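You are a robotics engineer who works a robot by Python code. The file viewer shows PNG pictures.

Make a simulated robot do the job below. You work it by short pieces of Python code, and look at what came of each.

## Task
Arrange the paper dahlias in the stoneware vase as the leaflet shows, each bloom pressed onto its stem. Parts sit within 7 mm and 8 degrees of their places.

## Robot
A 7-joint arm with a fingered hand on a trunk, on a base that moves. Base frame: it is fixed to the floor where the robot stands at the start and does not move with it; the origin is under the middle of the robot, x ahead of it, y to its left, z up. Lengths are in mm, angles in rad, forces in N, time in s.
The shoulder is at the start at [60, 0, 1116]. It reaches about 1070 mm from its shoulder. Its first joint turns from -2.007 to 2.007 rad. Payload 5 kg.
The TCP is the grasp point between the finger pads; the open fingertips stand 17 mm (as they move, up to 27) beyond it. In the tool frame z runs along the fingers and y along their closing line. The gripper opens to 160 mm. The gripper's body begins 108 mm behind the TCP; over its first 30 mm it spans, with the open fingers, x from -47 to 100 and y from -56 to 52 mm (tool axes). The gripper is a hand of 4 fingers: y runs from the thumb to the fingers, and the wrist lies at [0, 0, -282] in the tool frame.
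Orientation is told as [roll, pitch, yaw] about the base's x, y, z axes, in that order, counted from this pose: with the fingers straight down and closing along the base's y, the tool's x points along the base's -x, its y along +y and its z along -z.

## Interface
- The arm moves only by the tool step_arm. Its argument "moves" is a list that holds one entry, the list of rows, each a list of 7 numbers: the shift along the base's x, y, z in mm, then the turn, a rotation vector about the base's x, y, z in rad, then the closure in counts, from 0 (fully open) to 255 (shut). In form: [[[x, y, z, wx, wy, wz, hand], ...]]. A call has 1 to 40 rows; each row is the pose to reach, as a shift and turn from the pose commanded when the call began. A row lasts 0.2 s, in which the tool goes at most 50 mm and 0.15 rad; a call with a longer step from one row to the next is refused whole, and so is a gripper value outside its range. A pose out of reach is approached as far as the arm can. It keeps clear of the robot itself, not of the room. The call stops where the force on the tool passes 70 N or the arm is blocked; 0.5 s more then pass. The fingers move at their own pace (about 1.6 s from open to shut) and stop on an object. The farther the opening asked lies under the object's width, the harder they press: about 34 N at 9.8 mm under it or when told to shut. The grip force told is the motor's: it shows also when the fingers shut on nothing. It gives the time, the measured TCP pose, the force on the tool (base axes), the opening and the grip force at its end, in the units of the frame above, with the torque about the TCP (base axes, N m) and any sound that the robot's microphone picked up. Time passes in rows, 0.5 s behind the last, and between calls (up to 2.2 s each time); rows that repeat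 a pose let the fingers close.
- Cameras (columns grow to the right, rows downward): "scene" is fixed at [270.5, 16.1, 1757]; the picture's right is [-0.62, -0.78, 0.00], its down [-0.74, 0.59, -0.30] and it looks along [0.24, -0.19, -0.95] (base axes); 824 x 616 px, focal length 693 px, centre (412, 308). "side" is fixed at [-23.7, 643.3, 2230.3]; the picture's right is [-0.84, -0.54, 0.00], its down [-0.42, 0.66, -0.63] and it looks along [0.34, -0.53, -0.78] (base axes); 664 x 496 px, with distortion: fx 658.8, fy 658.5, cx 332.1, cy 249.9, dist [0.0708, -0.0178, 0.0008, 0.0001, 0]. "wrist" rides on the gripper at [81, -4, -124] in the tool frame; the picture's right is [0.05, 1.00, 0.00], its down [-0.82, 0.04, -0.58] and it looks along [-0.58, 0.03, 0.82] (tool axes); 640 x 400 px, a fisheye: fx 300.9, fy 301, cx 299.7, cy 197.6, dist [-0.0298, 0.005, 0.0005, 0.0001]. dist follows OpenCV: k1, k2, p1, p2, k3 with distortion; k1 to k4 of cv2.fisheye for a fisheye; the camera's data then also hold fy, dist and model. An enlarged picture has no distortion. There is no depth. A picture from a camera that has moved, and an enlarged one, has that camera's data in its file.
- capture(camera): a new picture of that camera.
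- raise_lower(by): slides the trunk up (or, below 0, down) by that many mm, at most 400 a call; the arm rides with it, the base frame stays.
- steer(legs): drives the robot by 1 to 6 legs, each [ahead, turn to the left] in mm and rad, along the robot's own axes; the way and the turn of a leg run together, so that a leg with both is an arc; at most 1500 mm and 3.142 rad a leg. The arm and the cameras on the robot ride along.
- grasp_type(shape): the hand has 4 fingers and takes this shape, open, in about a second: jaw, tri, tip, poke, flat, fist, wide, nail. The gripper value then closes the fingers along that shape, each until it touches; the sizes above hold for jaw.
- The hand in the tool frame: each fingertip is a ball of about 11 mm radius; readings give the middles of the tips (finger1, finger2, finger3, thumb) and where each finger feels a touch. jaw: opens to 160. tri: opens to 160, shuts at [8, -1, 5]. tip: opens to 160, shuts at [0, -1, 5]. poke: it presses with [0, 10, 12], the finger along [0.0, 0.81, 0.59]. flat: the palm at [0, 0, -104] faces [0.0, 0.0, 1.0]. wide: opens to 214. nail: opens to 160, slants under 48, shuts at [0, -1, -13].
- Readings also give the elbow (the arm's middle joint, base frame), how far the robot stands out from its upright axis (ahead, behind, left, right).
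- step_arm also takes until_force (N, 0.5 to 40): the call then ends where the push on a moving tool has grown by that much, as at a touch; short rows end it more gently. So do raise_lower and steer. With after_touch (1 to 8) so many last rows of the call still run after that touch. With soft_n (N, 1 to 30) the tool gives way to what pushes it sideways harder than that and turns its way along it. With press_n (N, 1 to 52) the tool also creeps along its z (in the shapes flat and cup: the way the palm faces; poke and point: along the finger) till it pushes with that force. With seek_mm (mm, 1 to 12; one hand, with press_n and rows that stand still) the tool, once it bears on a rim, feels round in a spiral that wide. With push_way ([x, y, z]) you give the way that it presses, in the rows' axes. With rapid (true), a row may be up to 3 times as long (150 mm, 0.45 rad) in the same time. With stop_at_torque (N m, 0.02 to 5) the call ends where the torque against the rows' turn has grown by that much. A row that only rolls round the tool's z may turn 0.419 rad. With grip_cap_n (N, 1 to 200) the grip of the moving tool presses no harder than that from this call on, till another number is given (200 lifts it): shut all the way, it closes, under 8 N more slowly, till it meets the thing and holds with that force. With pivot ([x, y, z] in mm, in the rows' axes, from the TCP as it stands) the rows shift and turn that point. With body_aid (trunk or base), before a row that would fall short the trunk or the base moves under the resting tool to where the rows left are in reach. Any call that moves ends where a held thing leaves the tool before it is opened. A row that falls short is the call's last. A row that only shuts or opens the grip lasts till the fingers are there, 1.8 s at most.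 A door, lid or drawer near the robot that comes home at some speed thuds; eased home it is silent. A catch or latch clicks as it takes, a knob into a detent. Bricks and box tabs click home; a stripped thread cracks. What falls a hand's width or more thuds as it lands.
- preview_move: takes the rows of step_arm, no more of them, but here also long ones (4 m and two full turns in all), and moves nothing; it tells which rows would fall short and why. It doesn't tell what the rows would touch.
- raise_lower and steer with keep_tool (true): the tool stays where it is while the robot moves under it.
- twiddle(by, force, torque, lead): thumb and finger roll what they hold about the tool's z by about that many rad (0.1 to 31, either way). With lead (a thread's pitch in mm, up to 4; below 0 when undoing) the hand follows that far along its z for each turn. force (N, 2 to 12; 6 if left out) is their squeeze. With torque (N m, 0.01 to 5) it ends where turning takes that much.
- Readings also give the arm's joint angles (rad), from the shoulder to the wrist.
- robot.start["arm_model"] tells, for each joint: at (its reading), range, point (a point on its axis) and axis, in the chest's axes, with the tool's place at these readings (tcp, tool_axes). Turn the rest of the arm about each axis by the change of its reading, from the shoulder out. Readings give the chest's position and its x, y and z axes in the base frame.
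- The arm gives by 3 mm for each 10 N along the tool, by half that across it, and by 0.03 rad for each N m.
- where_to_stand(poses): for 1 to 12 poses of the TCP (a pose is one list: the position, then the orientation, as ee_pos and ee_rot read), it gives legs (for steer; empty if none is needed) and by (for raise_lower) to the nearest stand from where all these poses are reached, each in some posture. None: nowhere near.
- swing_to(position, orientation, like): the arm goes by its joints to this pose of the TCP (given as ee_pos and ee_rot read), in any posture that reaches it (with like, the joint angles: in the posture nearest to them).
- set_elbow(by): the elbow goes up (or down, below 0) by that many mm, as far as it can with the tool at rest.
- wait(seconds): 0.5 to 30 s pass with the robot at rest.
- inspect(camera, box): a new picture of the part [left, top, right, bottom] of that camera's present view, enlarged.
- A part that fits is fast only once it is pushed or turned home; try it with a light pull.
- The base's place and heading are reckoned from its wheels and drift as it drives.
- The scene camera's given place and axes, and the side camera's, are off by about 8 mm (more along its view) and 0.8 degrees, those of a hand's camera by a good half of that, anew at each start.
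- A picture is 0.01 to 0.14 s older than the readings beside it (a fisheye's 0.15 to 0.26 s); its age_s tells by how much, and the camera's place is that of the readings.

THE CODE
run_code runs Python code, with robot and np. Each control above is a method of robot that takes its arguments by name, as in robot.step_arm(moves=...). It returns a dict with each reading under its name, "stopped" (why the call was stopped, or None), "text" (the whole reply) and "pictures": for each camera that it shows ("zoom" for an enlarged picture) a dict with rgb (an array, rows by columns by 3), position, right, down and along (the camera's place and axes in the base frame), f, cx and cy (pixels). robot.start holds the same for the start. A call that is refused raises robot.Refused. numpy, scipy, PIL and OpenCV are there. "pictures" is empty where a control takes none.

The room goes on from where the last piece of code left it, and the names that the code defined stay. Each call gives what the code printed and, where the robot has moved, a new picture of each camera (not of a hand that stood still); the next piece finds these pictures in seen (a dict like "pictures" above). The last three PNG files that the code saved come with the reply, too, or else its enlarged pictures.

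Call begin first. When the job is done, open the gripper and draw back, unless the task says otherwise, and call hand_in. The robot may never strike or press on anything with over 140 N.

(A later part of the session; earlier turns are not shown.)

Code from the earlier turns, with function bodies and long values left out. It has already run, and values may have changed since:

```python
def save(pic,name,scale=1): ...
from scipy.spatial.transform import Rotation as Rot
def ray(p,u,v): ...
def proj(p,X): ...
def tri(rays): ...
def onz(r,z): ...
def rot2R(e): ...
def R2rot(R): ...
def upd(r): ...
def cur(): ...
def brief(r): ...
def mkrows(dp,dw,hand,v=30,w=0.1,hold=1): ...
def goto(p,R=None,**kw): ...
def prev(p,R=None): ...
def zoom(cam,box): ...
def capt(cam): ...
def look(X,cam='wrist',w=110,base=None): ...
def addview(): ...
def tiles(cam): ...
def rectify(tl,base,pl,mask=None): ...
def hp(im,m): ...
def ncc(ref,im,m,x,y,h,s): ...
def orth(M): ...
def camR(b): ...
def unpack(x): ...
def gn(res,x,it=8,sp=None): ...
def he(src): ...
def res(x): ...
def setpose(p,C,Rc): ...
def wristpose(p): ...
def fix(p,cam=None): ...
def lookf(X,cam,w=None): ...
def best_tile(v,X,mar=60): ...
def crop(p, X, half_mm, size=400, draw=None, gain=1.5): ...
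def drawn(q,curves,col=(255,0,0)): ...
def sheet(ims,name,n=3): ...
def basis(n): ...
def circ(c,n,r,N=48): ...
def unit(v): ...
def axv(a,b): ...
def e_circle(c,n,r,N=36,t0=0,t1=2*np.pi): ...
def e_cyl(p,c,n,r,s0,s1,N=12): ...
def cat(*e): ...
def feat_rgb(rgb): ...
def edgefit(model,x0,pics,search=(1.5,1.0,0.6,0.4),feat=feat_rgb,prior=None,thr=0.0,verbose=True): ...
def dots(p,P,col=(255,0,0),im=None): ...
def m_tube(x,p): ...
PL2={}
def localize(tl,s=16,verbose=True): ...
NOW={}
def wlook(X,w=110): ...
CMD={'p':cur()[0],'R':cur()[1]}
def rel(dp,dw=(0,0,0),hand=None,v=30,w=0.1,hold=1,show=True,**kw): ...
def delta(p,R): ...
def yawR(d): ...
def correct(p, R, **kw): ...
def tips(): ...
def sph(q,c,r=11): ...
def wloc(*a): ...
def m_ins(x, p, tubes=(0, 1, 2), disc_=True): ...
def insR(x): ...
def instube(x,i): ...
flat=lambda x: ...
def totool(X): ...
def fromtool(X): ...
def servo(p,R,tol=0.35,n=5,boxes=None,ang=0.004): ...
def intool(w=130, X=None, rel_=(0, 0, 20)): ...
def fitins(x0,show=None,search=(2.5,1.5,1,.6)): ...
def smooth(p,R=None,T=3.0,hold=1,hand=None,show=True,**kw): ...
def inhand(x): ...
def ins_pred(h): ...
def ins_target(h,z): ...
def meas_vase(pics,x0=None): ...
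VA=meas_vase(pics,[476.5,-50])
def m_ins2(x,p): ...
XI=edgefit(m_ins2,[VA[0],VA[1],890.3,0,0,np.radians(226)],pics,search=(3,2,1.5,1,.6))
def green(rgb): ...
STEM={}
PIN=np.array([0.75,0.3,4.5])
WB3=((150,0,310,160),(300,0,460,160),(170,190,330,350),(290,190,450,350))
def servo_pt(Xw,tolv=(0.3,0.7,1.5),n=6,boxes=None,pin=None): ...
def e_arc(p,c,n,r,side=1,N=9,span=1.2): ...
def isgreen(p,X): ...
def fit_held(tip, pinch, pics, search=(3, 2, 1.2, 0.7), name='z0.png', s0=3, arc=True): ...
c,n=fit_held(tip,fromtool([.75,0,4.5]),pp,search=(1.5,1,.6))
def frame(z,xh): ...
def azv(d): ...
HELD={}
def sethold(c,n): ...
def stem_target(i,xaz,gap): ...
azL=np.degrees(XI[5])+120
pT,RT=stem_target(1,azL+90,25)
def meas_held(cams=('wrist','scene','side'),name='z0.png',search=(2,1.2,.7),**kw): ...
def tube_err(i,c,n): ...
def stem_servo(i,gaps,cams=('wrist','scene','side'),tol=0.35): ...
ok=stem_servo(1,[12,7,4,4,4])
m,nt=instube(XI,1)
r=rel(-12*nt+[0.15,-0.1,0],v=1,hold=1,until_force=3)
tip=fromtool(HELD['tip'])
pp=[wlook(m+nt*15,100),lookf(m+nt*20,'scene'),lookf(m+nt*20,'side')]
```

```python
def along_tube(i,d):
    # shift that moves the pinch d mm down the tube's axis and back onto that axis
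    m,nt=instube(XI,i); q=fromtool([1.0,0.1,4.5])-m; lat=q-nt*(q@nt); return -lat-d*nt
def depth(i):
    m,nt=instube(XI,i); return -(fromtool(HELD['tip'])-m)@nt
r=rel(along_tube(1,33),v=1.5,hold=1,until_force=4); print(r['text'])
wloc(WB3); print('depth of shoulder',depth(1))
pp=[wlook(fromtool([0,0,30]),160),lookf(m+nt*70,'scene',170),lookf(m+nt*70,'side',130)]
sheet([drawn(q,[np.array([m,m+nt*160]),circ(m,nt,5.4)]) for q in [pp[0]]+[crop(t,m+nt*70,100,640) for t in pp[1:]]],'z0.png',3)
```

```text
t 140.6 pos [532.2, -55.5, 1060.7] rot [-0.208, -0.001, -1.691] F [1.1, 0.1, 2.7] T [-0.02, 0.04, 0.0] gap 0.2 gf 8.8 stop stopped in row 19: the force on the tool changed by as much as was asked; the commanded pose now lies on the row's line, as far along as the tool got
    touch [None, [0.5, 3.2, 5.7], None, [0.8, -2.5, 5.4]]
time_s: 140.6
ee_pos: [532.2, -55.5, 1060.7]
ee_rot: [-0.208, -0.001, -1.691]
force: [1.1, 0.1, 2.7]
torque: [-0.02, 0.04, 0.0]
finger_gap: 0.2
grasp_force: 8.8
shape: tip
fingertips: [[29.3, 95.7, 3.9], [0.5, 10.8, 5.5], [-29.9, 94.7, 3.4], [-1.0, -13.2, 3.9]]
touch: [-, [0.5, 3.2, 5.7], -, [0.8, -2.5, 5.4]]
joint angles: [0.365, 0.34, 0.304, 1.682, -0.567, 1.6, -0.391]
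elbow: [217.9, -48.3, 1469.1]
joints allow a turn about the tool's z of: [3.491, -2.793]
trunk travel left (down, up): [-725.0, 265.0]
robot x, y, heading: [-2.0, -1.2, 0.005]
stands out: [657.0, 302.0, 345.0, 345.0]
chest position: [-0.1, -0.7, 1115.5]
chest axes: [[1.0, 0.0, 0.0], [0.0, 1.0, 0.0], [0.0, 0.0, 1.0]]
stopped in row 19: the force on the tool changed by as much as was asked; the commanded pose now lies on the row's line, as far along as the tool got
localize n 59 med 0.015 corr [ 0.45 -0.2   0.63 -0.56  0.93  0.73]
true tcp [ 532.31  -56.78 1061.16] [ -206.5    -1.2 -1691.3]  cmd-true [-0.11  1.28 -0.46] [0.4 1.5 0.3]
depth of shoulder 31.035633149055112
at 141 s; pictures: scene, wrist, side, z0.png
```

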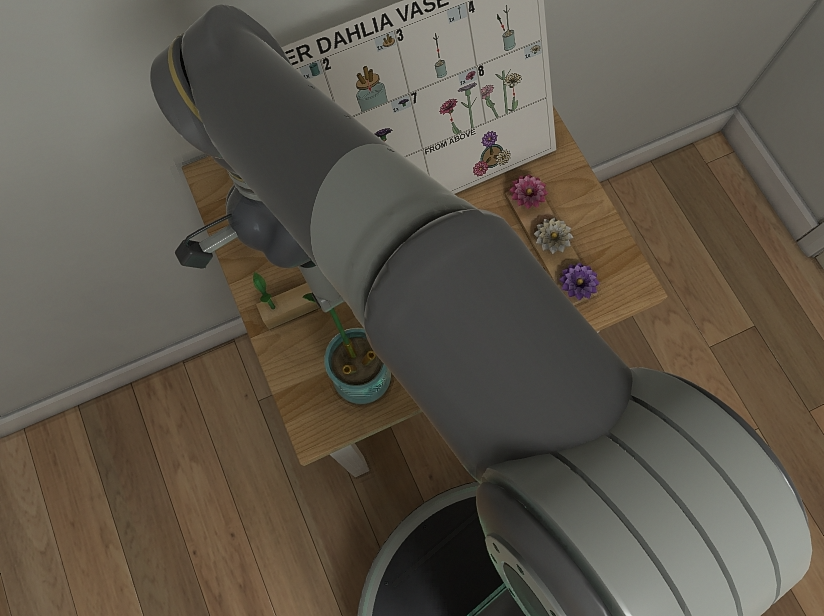

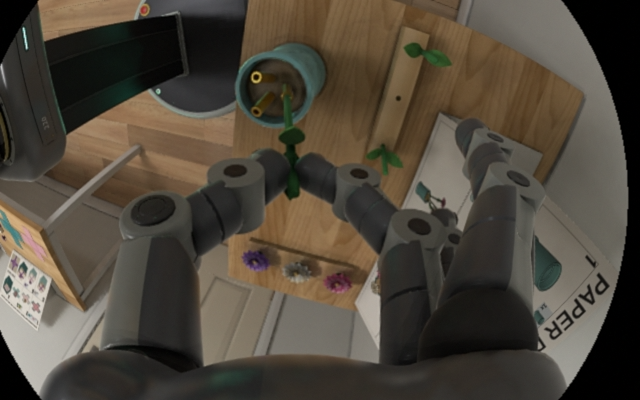

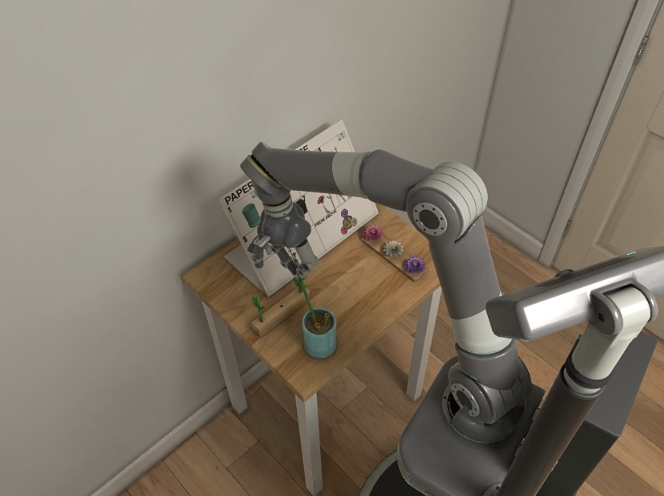

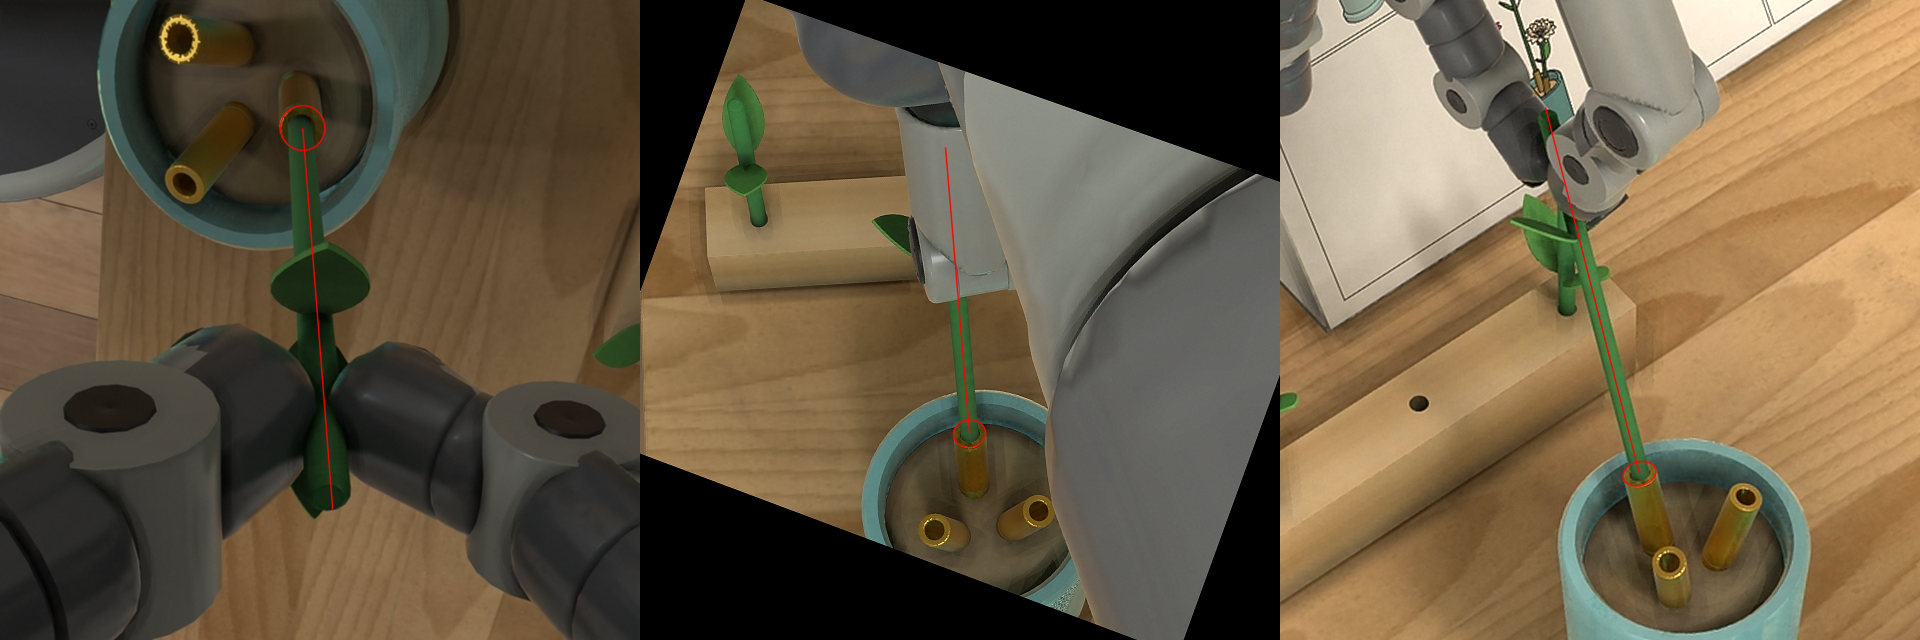

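```python
r=rel(-3.5*nt,v=0.7,hold=3,until_force=7); print(r.get('mean force'),r['fingertips'])
wloc(WB3); print('depth of shoulder',depth(1))
a=wlook(fromtool([0,0,20]),110)
r=rel(0.8*nt,hand=215,hold=2)
r=rel(55*nt,v=8,hold=2)
wloc(WB3)
pp=[wlook(m+nt*130,160),lookf(m+nt*70,'scene',170),lookf(m+nt*70,'side',130)]
sheet([drawn(q,[np.array([m,m+nt*158]),circ(m,nt,5.4),circ(m+nt*157,nt,3)]) for q in [pp[0]]+[crop(t,m+nt*70,100,640) for t in pp[1:]]],'z0.png',3)
```

```text
t 142.3 pos [533.7, -56.5, 1058.9] rot [-0.207, -0.001, -1.691] F [2.4, -0.4, 7.5] T [-0.01, 0.01, 0.0] gap 0.3 gf 8.8 stop None
    touch [None, [-0.1, 2.9, 5.9], None, [0.1, -3.0, 4.6]]
[1.92, -0.39, 7.29] [[29.3, 95.7, 3.9], [0.5, 10.8, 5.5], [-29.9, 94.7, 3.4], [-1.0, -13.2, 3.9]]
localize n 60 med 0.014 corr [-1.1  -0.03  0.51 -0.91  1.32  1.29]
true tcp [ 532.12  -56.82 1060.21] [ -204.7    -1.3 -1691.3]  cmd-true [-0.71  0.16 -2.43] [0.2 1.8 0. ]
depth of shoulder 32.00017778753464
t 145.3 pos [531.5, -55.7, 1059.0] rot [-0.208, -0.001, -1.691] F [0.1, 0.7, -1.0] T [0.04, 0.0, -0.02] gap 23.1 gf 0.1 stop None
t 147.3 pos [545.6, -58.2, 1110.0] rot [-0.208, -0.001, -1.691] F [-0.6, -1.0, -0.4] T [0.04, -0.03, 0.01] gap 23.1 gf 0.1 stop None
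localize n 79 med 0.019 corr [-0.03 -0.6   1.46  0.56  0.89  1.51]
true tcp [ 544.96  -58.77 1111.9 ] [ -206.3    -1.  -1691.8]  cmd-true [1.39 0.12 2.24] [-0.4 -1.6  0.5]
at 147 s; pictures: scene, wrist, side, z0.png
```

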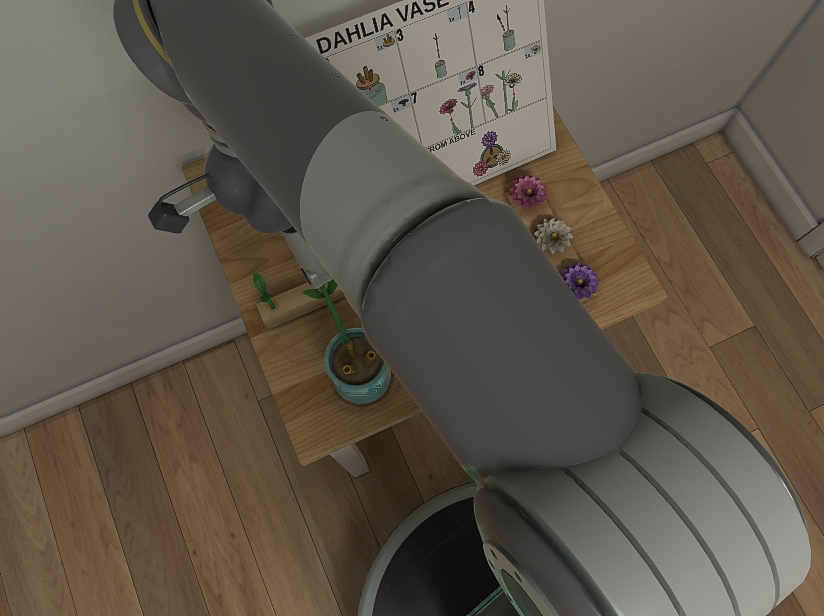

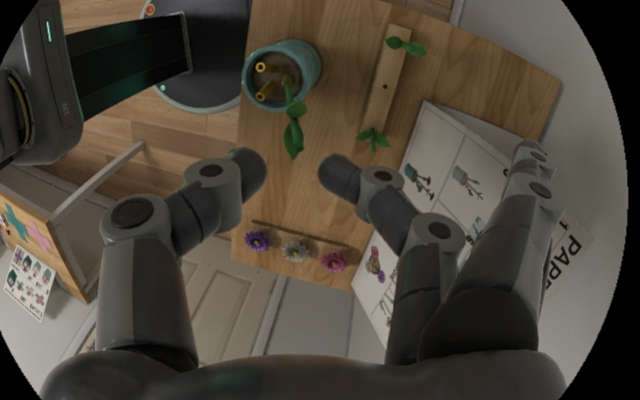

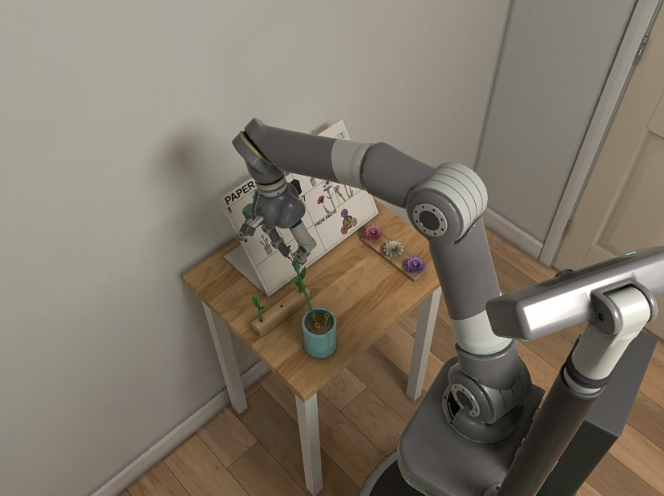

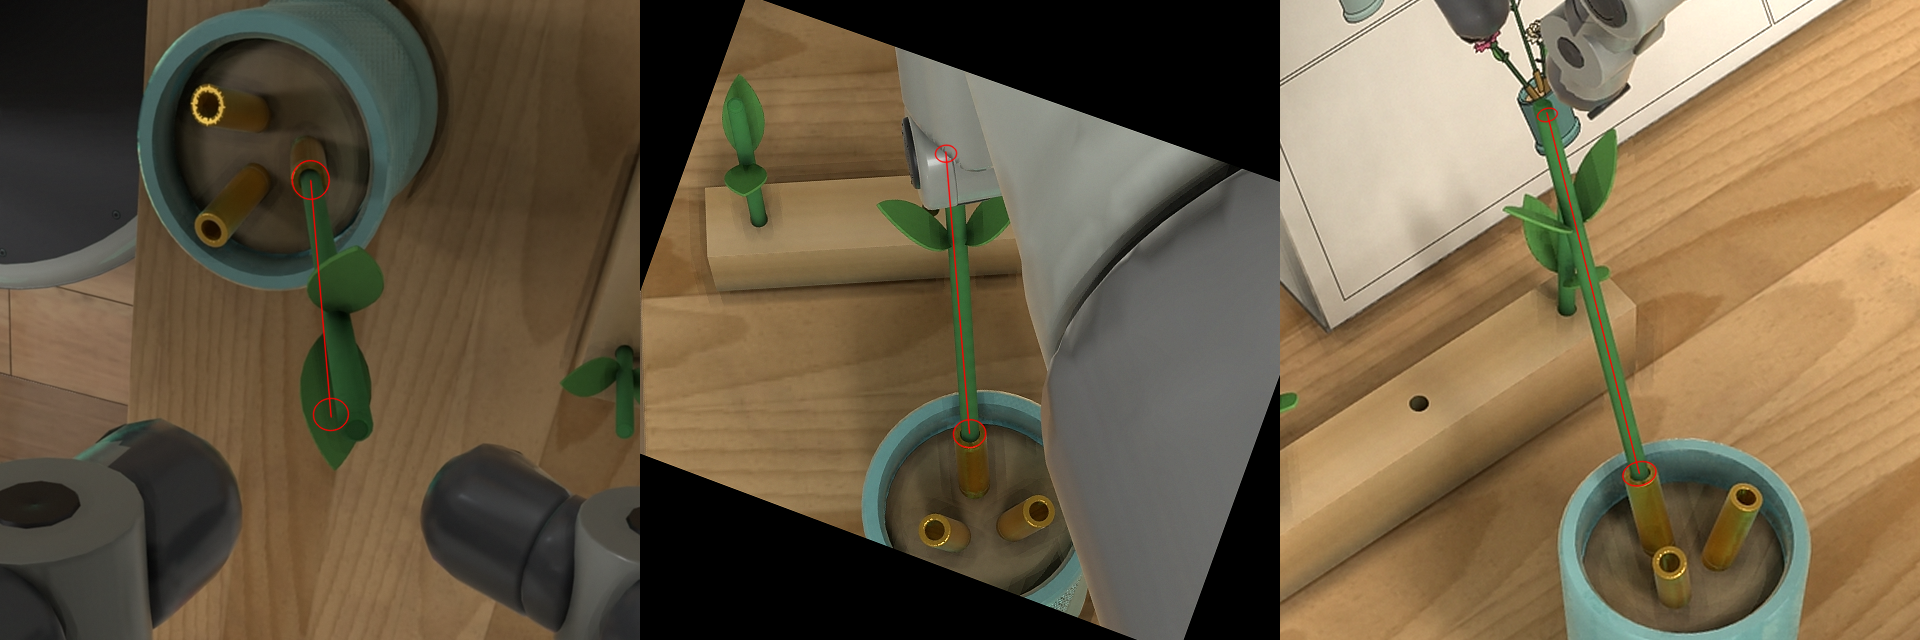

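```python
r=rel(25*nt,v=12)
Rp=yawR(-13.7); g=STEM['M'][0]-[0,0,20]
r=smooth(g-Rp@PIN+[0,0,200],Rp,T=3)
r=smooth(g-Rp@PIN+[0,0,150],Rp,T=1.2,hold=2)
wloc(WB3)
def fit_standing(base,top,pics,search=(5,3,2,1.2,.7),name='z0.png',lo=4,leaf=(58,30)):
    # x: point at the tube mouth (lateral 2), top shoulder (3)
    a,b,n0=basis(top-base)
    def geo(x):
        c=base+a*x[3]+b*x[4]; return c,unit(x[:3]-c),np.linalg.norm(x[:3]-c)
    def mm(x,p):
        c,n,L=geo(x); return cat(e_cyl(p,c,n,2.93,lo,max(L-leaf[0],lo+5),18),e_cyl(p,c,n,2.93,L-leaf[1],L-1,12),e_arc(p,x[:3],n,2.93,-1))
    x=edgefit(mm,[*top,0,0],pics,search=search,feat=green,thr=0.06,prior=lambda x:np.r_[x[3:5]*0.3,(x[:3]-top)*0.01])
    c,n,L=geo(x); print('top',x[:3],'len above mouth',round(L,2),'tilt',np.degrees(np.arccos(n[2])).round(2),'az',np.degrees(np.arctan2(n[1],n[0])).round(1),'mouth off',x[3:])
    if name: sheet([dots(q,mm(x,q)[0]) for q in [crop(t,x[:3]-n*25,40,500) for t in pics]],name,len(pics))
    return x[:3],n
top0=m+nt*158+azv(azL)*5
pp=[lookf(m+nt*85,'scene',150),lookf(m+nt*85,'side',111)]
TOP={}; TOP['L']=fit_standing(m,top0,pp)
print('nominal',m+nt*158)
```

```text
t 148.3 pos [553.5, -59.0, 1136.2] rot [-0.208, -0.001, -1.691] F [-0.9, -0.2, -0.4] T [-0.01, 0.0, 0.02] gap 23.1 gf 0.1 stop None
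t 152.0 pos [625.8, -8.4, 1134.3] rot [0.001, 0.001, -0.242] F [0.1, -0.3, 0.5] T [0.02, -0.02, -0.04] gap 23.1 gf 0.0 stop None
t 153.7 pos [625.4, -8.0, 1085.2] rot [0.001, 0.003, -0.244] F [0.2, 0.0, -0.3] T [0.02, 0.01, -0.01] gap 23.1 gf 0.0 stop None
localize n 24 med 0.017 corr [ 0.78 -0.52 -0.02 -0.65  0.69 -1.47]
true tcp [ 625.37   -8.89 1085.02] [   1.3    2.2 -241.9]  cmd-true [-1.37 -0.37 -0.07] [-1.7 -1.8  2.7]
n 84 of 138 med 0.061
top [ 535.17  -52.37 1085.39] len above mouth 166.8 tilt 13.17 az -0.2 mouth off [ 0.34 -0.54]
nominal [ 537.12  -56.9  1075.79]
at 154 s; pictures: scene, wrist, side, z0.png
```

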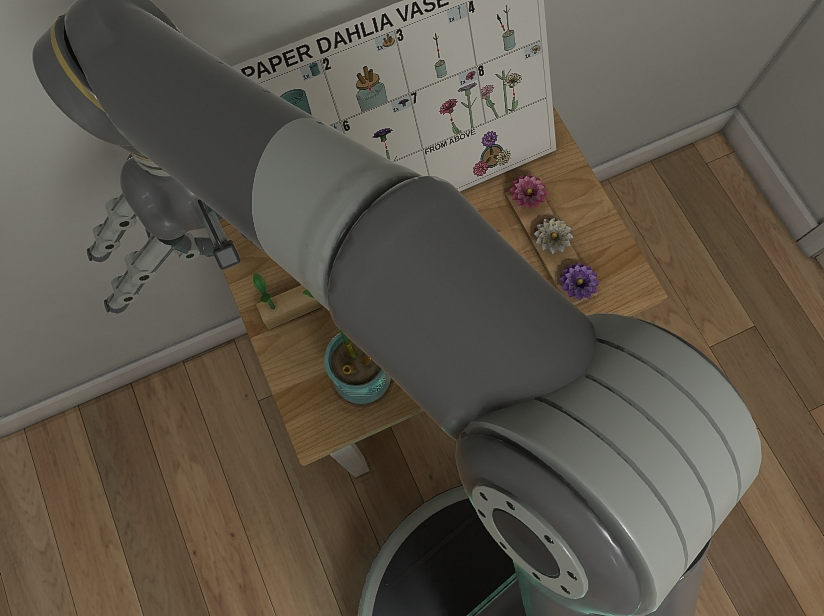

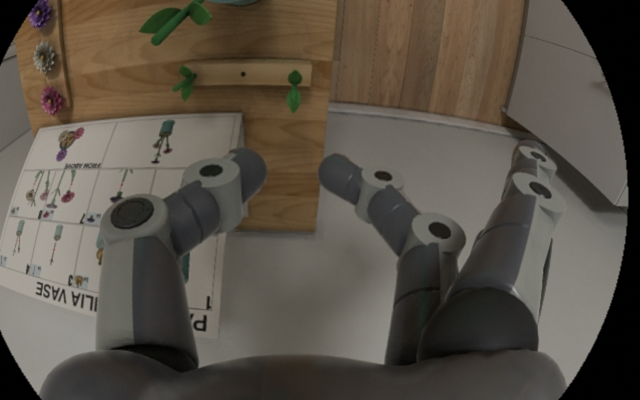

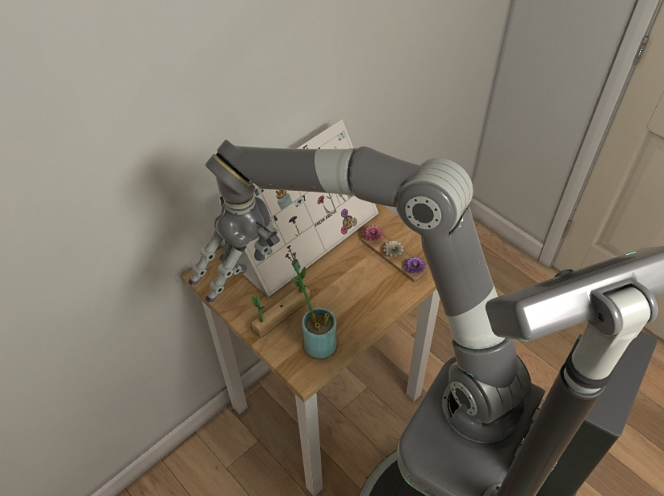

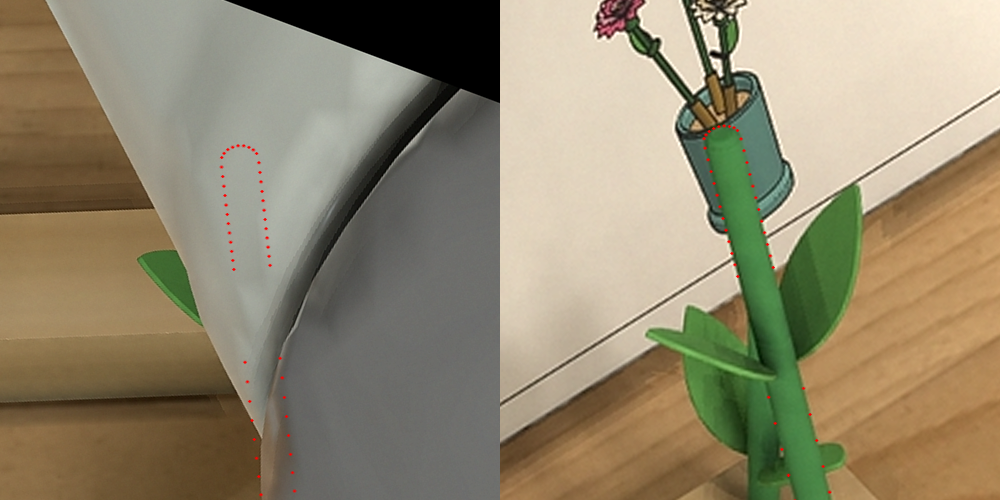

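```python
pw=setpose(zoom('wrist',[135,0,225,60]),NOW['C'],NOW['Rc'])
def mm_top(x,p):
    n=unit(x[:3]-m); return cat(e_cyl(p,x[:3],n,2.93,-28,-1,16),e_arc(p,x[:3],n,2.93,-1))
xt=edgefit(mm_top,top0,[pw,pp[1]],search=(5,3,2,1.2,.7),feat=green,thr=0.06)
n_=unit(xt-m); print(xt,np.linalg.norm(xt-m),np.degrees(np.arccos(n_[2])),np.degrees(np.arctan2(n_[1],n_[0])),'off nominal',xt-m-nt*((xt-m)@nt))
TOP['L']=(xt,n_)
sheet([dots(q,mm_top(xt,q)[0]) for q in [crop(t,xt-n_*20,40,500) for t in (pw,pp[1])]],'z0.png',2)
```

```text
n 81 of 82 med 0.043
[ 540.71  -59.3  1073.9 ] 157.24443159402657 16.442443818833684 -9.814949764776246 off nominal [ 3.8  -2.42 -1.08]
at 154 s; pictures: z0.png
```

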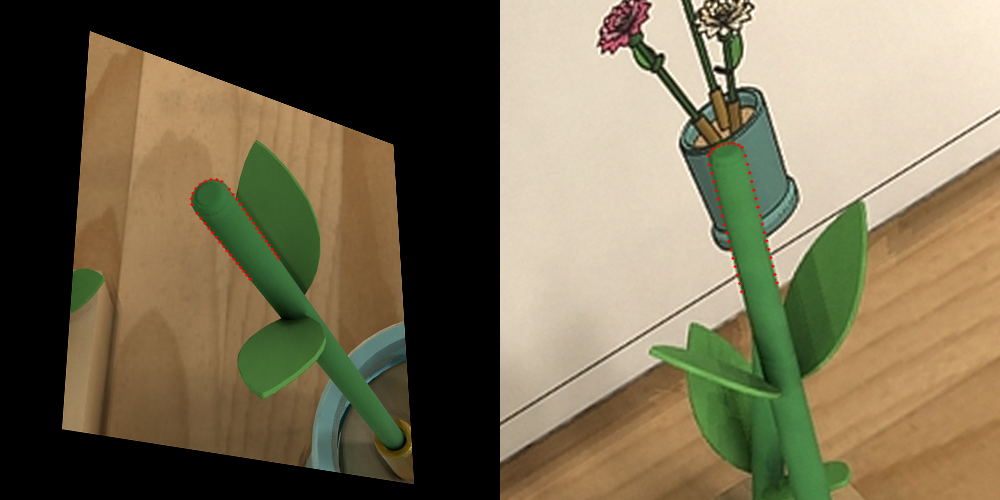

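```python
r=smooth(g-Rp@PIN+[0,0,45],Rp,T=2.4,hold=1,hand=222)
wloc(WB3); print('long top in tool',totool(TOP['L'][0]))
r=smooth(g-Rp@PIN,Rp,T=1.8,hold=2)
servo_pt(g); print('long top in tool',totool(TOP['L'][0]))
q=wlook(g,130); q2=crop(lookf(TOP['L'][0]+[30,20,-30],'side',150),TOP['L'][0]+[30,20,-30],120,640)
sheet([drawn(q,[np.array([STEM['M'][0],STEM['M'][0]-[0,0,110]]),fromtool(PIN)[None]]),drawn(q2,[np.array([m,TOP['L'][0]])])],'z0.png',2)
```

```text
t 156.5 pos [624.3, -9.0, 979.1] rot [-0.002, 0.0, -0.235] F [1.3, -0.9, -0.4] T [0.0, 0.0, 0.0] gap 20.6 gf 0.0 stop None
localize n 14 med 0.014 corr [-0.64  0.13  0.33  0.42 -0.42  0.69]
true tcp [624.3   -9.52 979.01] [  -1.9    1.1 -235.9]  cmd-true [-0.3   0.26  0.94] [ 1.6 -1.5 -3.2]
long top in tool [[ 69.74 -68.12 -94.69]]
t 158.8 pos [622.7, -9.4, 935.2] rot [-0.002, 0.0, -0.235] F [0.5, -0.1, 0.3] T [-0.01, 0.01, 0.01] gap 20.6 gf 0.0 stop None
localize n 9 med 0.011 corr [ 0.59  0.81 -0.17  0.27  0.03 -0.11]
true tcp [623.65  -9.45 935.47] [  -1.9    0.5 -235.3]  cmd-true [ 0.35  0.19 -0.52] [ 1.7 -0.9 -3.8]
   err(tool) [-0.3   0.28  0.52]
localize n 9 med 0.011 corr [ 0.14  0.46 -1.5   0.52  0.2   0.26]
true tcp [625.3   -9.28 934.29] [  -1.4    0.9 -235.8]  cmd-true [-1.29  0.03  0.67] [-0.5 -0.3  0.5]
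   err(tool) [ 1.26 -0.27 -0.66]
localize n 9 med 0.01 corr [ 0.44 -0.1  -0.32  0.03 -0.45  0.93]
true tcp [623.36  -9.42 935.96] [  -1.8   -0.4 -235.5]  cmd-true [ 0.65  0.16 -1.01] [ 0.7  1.1 -0.3]
   err(tool) [-0.59  0.32  1.01]
localize n 9 med 0.012 corr [-0.65 -0.07 -0.66  1.6  -0.8  -0.04]
true tcp [624.18  -8.67 934.53] [  -2.4    0.6 -235.8]  cmd-true [-0.18 -0.58  0.42] [ 0.4 -1.1  0.3]
   err(tool) [ 0.03 -0.6  -0.42]
long top in tool [[  69.41  -69.06 -139.16]]
at 161 s; pictures: scene, wrist, side, z0.png
```

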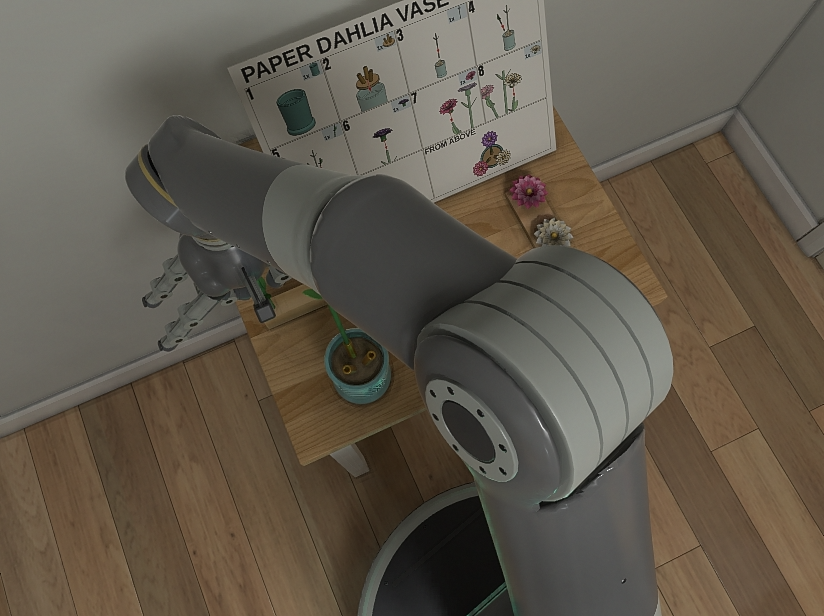

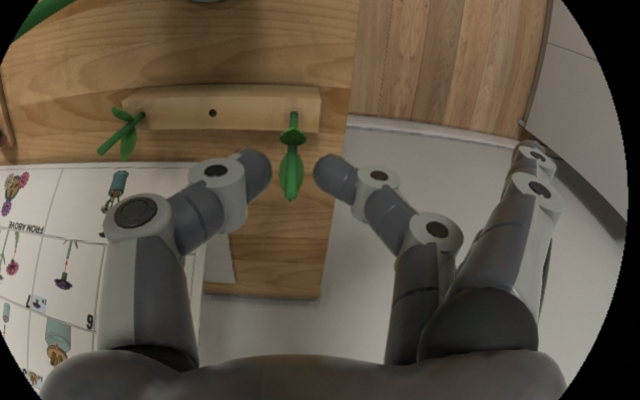

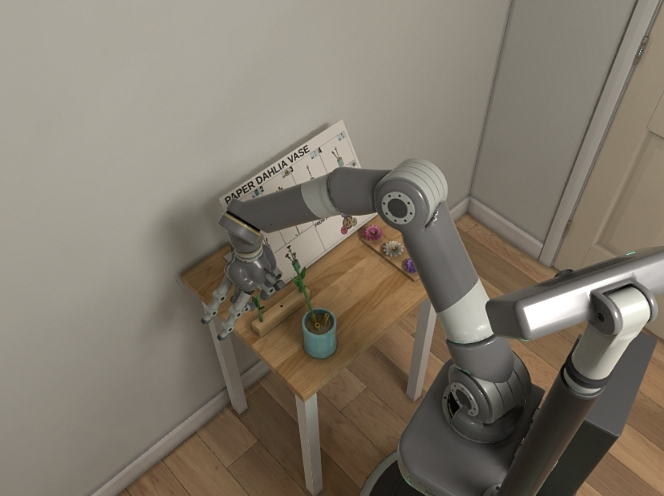

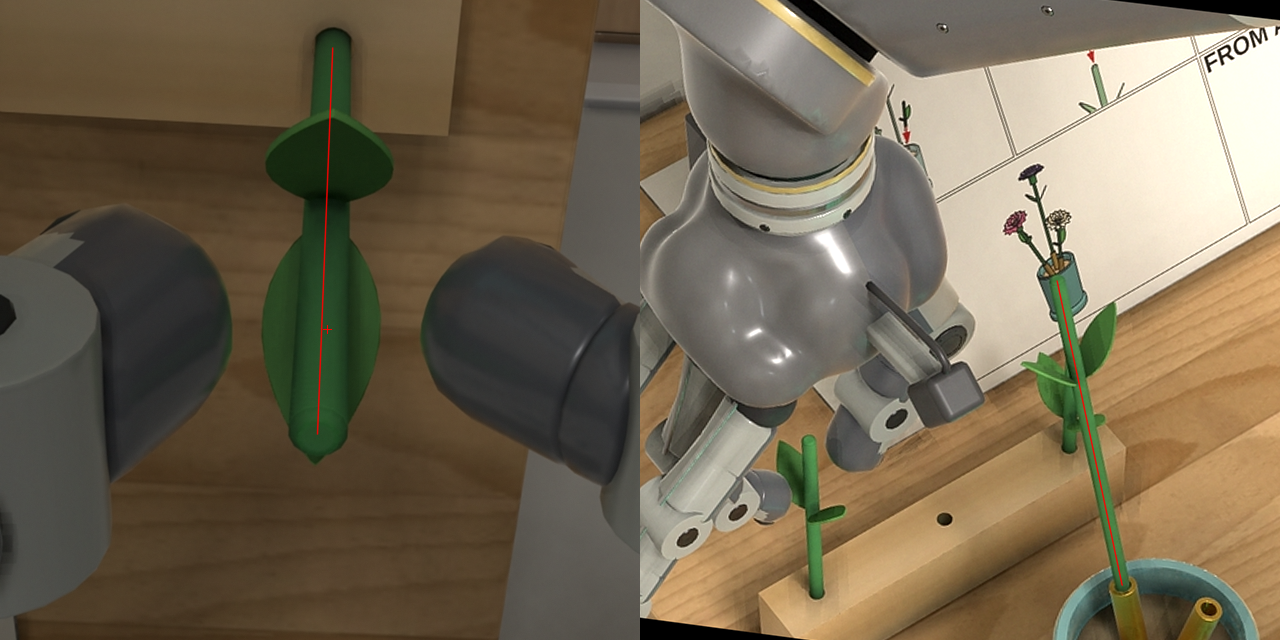

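```python
def pinch_and_draw():
    r=rel([0,0,0],hand=238,hold=1,grip_cap_n=6,show=False)
    r=rel([0,0,0],hand=255,hold=4,grip_cap_n=6)
    r=rel([0,0,0],hold=3,grip_cap_n=9)
    t=r.get('touch')
    if not t or t[1] is None or t[3] is None or abs(t[1][0]+t[3][0])>3: print('BAD GRIP'); return False
    r=rel([0,0,20],v=2.5,hold=1,until_force=5)
    if not r['stopped']: r=rel([0,0,45],v=4,hold=2,until_force=5)
    return not r['stopped']
if pinch_and_draw():
    wloc(WB3)
    HELD.update(tip=np.array([1.1,-6.2,134.]),ax=unit([0,-0.048,1]))
    c,n=meas_held(search=(4,2.5,1.2,.7))
```

```text
t 164.1 pos [624.2, -7.7, 935.5] rot [-0.002, 0.0, -0.235] F [0.8, 0.3, 0.3] T [0.0, 0.02, -0.01] gap 3.2 gf 6.2 stop None
    touch [None, [-0.6, 2.6, 6.1], None, [-0.5, -2.6, 4.9]]
t 165.1 pos [624.2, -7.7, 935.6] rot [-0.002, 0.0, -0.235] F [0.1, -0.6, 0.2] T [0.01, 0.01, 0.01] gap 2.7 gf 8.9 stop None
    touch [None, [-0.2, 3.2, 5.8], None, [-0.1, -3.4, 4.1]]
t 167.1 pos [623.6, -8.8, 955.4] rot [-0.002, 0.0, -0.235] F [-0.3, 0.6, -0.2] T [0.04, 0.01, 0.01] gap 2.7 gf 9.2 stop None
    touch [None, [-0.2, 3.3, 6.3], None, [-0.2, -2.1, 3.7]]
t 170.1 pos [624.2, -7.5, 1000.5] rot [-0.002, 0.0, -0.235] F [0.3, -0.4, 0.2] T [0.01, -0.02, 0.02] gap 2.3 gf 8.9 stop None
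    touch [None, [-0.1, 3.8, 6.0], None, [-0.1, -2.9, 4.3]]
localize n 15 med 0.013 corr [-0.42  0.07 -0.25 -0.91  1.8   0.26]
true tcp [ 623.64   -8.89 1000.03] [  -0.4   -0.6 -235.3]  cmd-true [ 0.54  0.22 -0.5 ] [-1.7  1.6 -0.4]
n 160 of 171 med 0.093
tip [621.15 -16.54 868.38] tool [  0.72  -7.97 131.66] axis tool [ -3.46 -66.4  997.79] L 127.4 pinch off [0.41 0.49]
at 170 s; pictures: scene, wrist, side, z0.png
```

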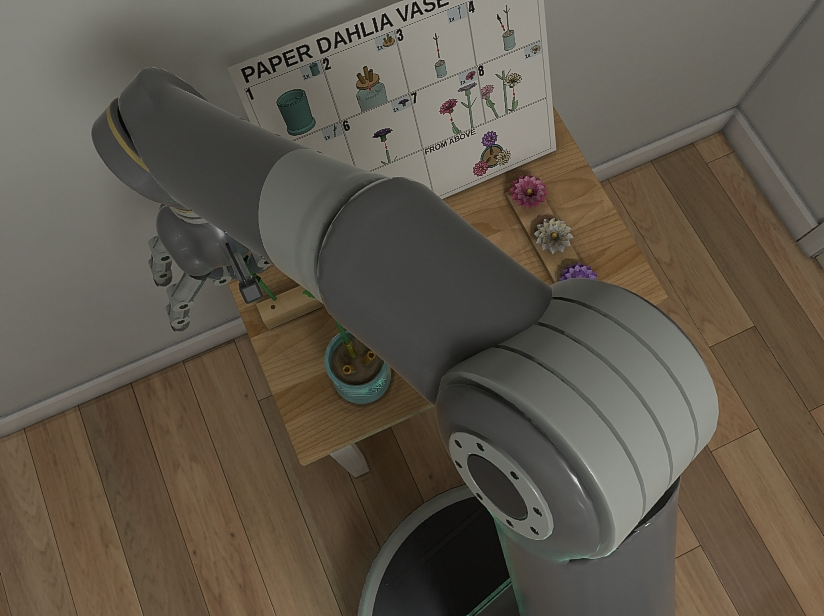

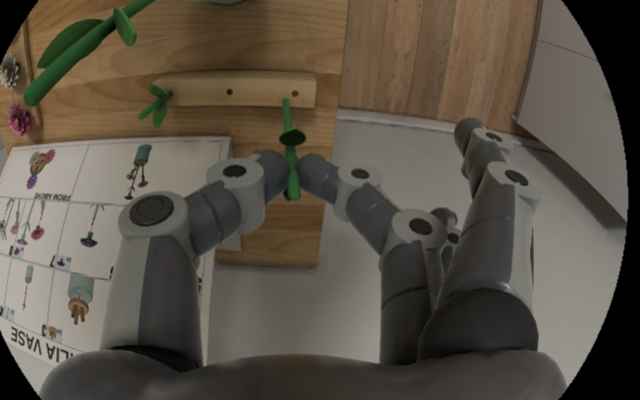

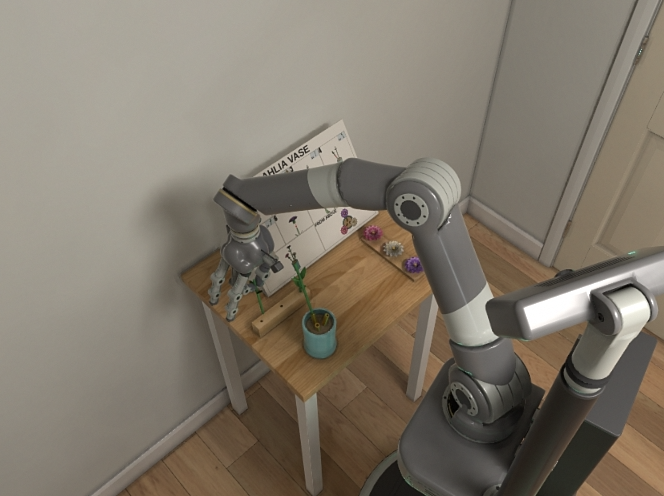

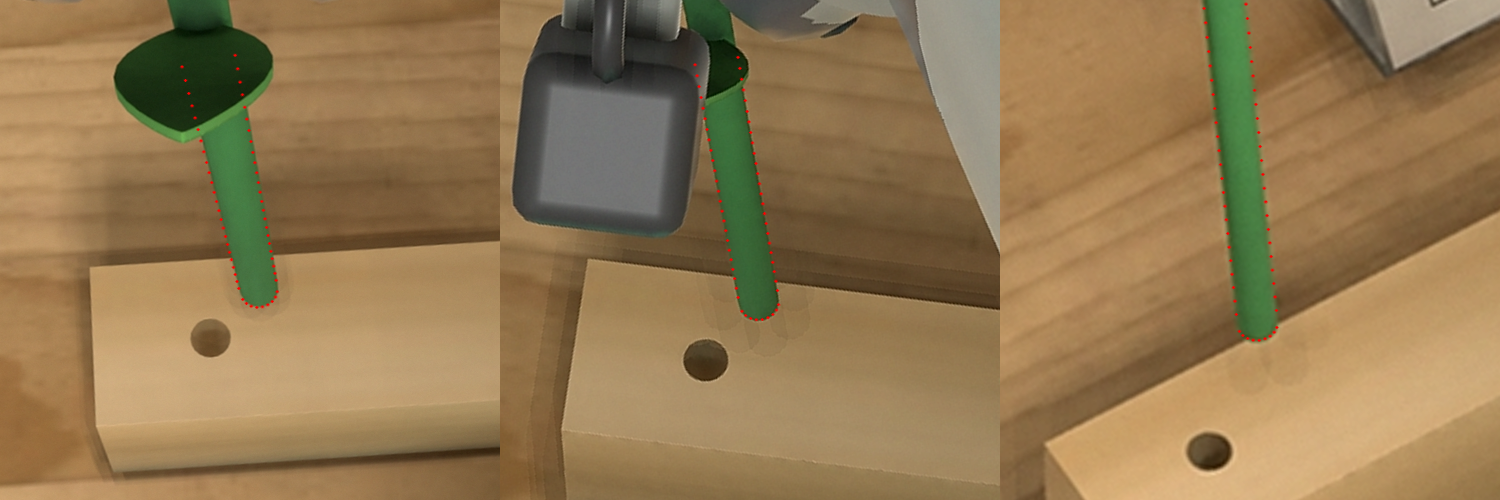

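```python
def chain(pts,n=6):
    out=[]
    for a,b in zip(pts[:-1],pts[1:]): out+=list(np.linspace(a,b,n))
    return out
def handmodel(gap=6,shape='tip'):
    h=gap/2; S_=chain([(0,-42,-108,17),(0,-57-h*.3,-54,17),(0,-24-h,-17,14),(0,-12-h,4,11.5)])
    fx=(0,) if shape=='tip' else (-30,0,30)
    for x in fx: S_+=chain([(x,40,-108,14),(x,47+h*.35,-54,15),(x,30+h*.9,-14,13),(x,11+h,6,11.5)])
    if shape=='tip':
        for x in(-30,30): S_+=chain([(x,40,-108,14),(x,75,-62,15),(x,105,-32,13),(x,125,-14,11.5)])+chain([(x,62,-56,15),(x,80,-20,13),(x,95,4,11.5)])
    for z in(-125,-150):
        for x,y in[(-25,30),(0,30),(25,30),(-20,0),(20,0),(0,-33),(-15,-25),(15,-25)]: S_.append((x,y,z,24))
    S_+=chain([(40,-4,-150,12),(85,-4,-132,20)])+[(-52,0,-170,22)]+chain([(0,0,-175,42),(0,0,-282,55)])
    return np.array(S_,float)
def stem_pts(base,top,leafaz=None):
    n=unit(top-base); P=[(*p,3) for p in np.linspace(base,top,25)]
    t=unit(np.cross([0,0,1],n)) if leafaz is None else azv(leafaz)
    for s in(1,-1): P+=[(*(top-n*50+(n+s*t)*k),8) for k in(6,12,18,22)]
    return np.array(P)
OB={}
def clearance(p,R,H,obs=None):
    W=p+H[:,:3]@R.T; out={}
    for k,O in (obs or OB).items():
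        out[k]=(np.linalg.norm(W[:,None]-O[None,:,:3],axis=2)-H[:,3,None]-O[None,:,3]).min()
    return out
def pathclear(way,H,obs=None,n=12):
    res_={}
    for j,((p0,R0_),(p1,R1_)) in enumerate(zip(way[:-1],way[1:])):
        w=Rot.from_matrix(R1_@R0_.T).as_rotvec()
        for s in np.linspace(0,1,n):
            for k,v in clearance(np.array(p0)*(1-s)+np.array(p1)*s,Rot.from_rotvec(w*s).as_matrix()@R0_,H,obs).items(): res_[(j,k)]=min(res_.get((j,k),1e9),v)
    print({k:round(float(v)) for k,v in res_.items() if v<60})
OB['L']=stem_pts(instube(XI,1)[0],TOP['L'][0])
OB['vase']=np.array([(*p,4) for z in(900,870,840,810) for p in circ([*VA,z],[0,0,1],38,24)])
lo,la,lb=PL2['leaf'][:3]
OB['leaflet']=np.array([(*(lo+la*u+lb*v),4) for u in np.linspace(10,435,30) for v in np.linspace(5,310,22)])
def heldpts(): return np.array([(*(HELD['tip']*s+PIN*(1-s)),3) for s in np.linspace(0,1,15)]+[(sg*k,-1,34-k,8) for sg in(1,-1) for k in(8,16,22)])
azM=np.degrees(XI[5])-120; pT,RT=stem_target(2,azM+90,25); m,nt=instube(XI,2); print(pT,np.degrees(R2rot(RT)))
way=[(CMD['p'],CMD['R']),(CMD['p']+[0,10,110],CMD['R']),(pT+nt*40,RT),(pT,RT),(pT-nt*57,RT)]
pathclear(way,np.vstack([handmodel(25),heldpts()]))
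prev(pT,RT)
```

```text
[ 453.9     6.29 1074.85] [-11.15   0.05  23.05]
{(0, 'L'): 49, (1, 'L'): 24, (2, 'L'): 40, (2, 'vase'): 42, (3, 'L'): 28, (3, 'vase'): 16}
every row is in reach
fingertips at the last pose, as now bent (base frame): [[390.0, 80.0, 1052.0], [450.0, 16.0, 1067.0], [445.0, 104.0, 1052.0], [459.0, -6.0, 1073.0]]
at 170 s; pictures: scene, wrist, side
```

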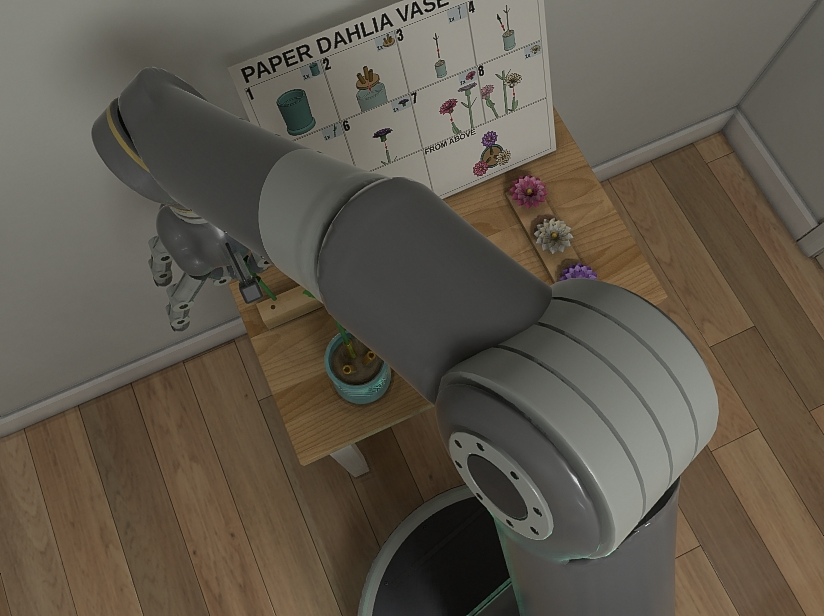

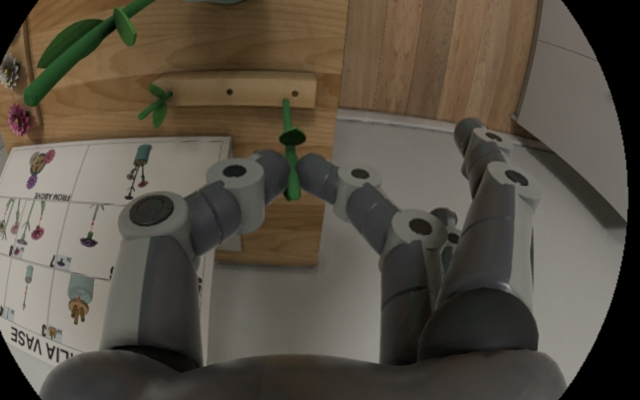

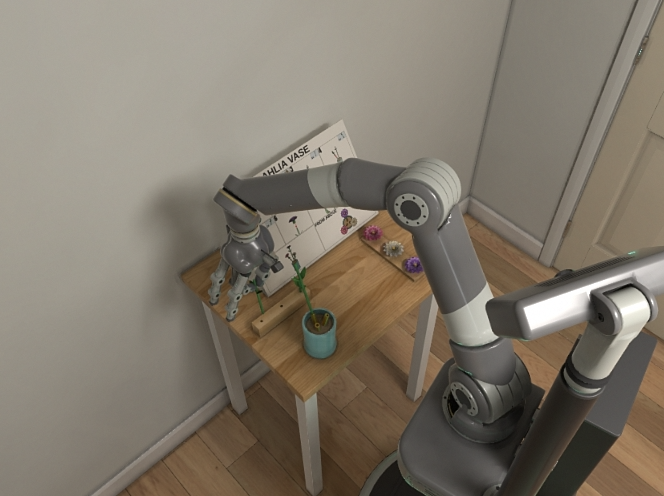

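```python
r=smooth(CMD['p']+[0,25,110],T=2.4)
r=smooth(pT+nt*40,RT,T=4)
r=smooth(pT,RT,T=1.6,hold=2); print(r['joint angles'],r.get('joints allow a turn about the tool\'s z of'))
wloc(WB3)
c,n=meas_held(); tube_err(2,c,n)
```

```text
t 172.9 pos [623.5, 16.2, 1110.0] rot [-0.002, 0.0, -0.235] F [0.8, 0.5, -0.5] T [0.0, 0.0, -0.02] gap 2.3 gf 9.6 stop None
    touch [None, [-0.5, 3.2, 6.5], None, [0.0, -2.8, 4.2]]
t 177.3 pos [450.1, 16.0, 1113.8] rot [-0.195, 0.001, 0.397] F [0.0, -0.5, -0.4] T [-0.03, -0.04, -0.04] gap 2.3 gf 8.8 stop None
    touch [None, [0.0, 3.2, 6.2], None, [-0.1, -3.1, 3.6]]
t 179.3 pos [452.7, 6.4, 1074.6] rot [-0.193, 0.001, 0.395] F [-0.4, 0.7, -0.5] T [-0.01, -0.04, 0.0] gap 2.3 gf 9.5 stop None
    touch [None, [0.4, 3.5, 5.1], None, [-0.1, -3.3, 3.5]]
[0.464, -0.086, 0.585, 2.14, -0.494, 1.204, -2.096] [5.411, -0.873]
localize n 54 med 0.01 corr [-0.31  0.75 -0.38 -0.15  0.65  0.49]
true tcp [ 453.25    6.31 1074.18] [-192.7    1.3  395.2]  cmd-true [ 0.65 -0.02  0.67] [-1.7 -1.1  7.1]
n 90 of 171 med 0.045
tip [465.61 -25.   945.82] tool [  0.47  -8.46 132.43] axis tool [  2.92 -68.88 997.62] L 128.2 pinch off [-0.65  0.38]
   gap 23.63 lat [-0.69 -0.01 -0.07] |0.70| angle 0.49 deg
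at 179 s; pictures: scene, wrist, side, z0.png
```

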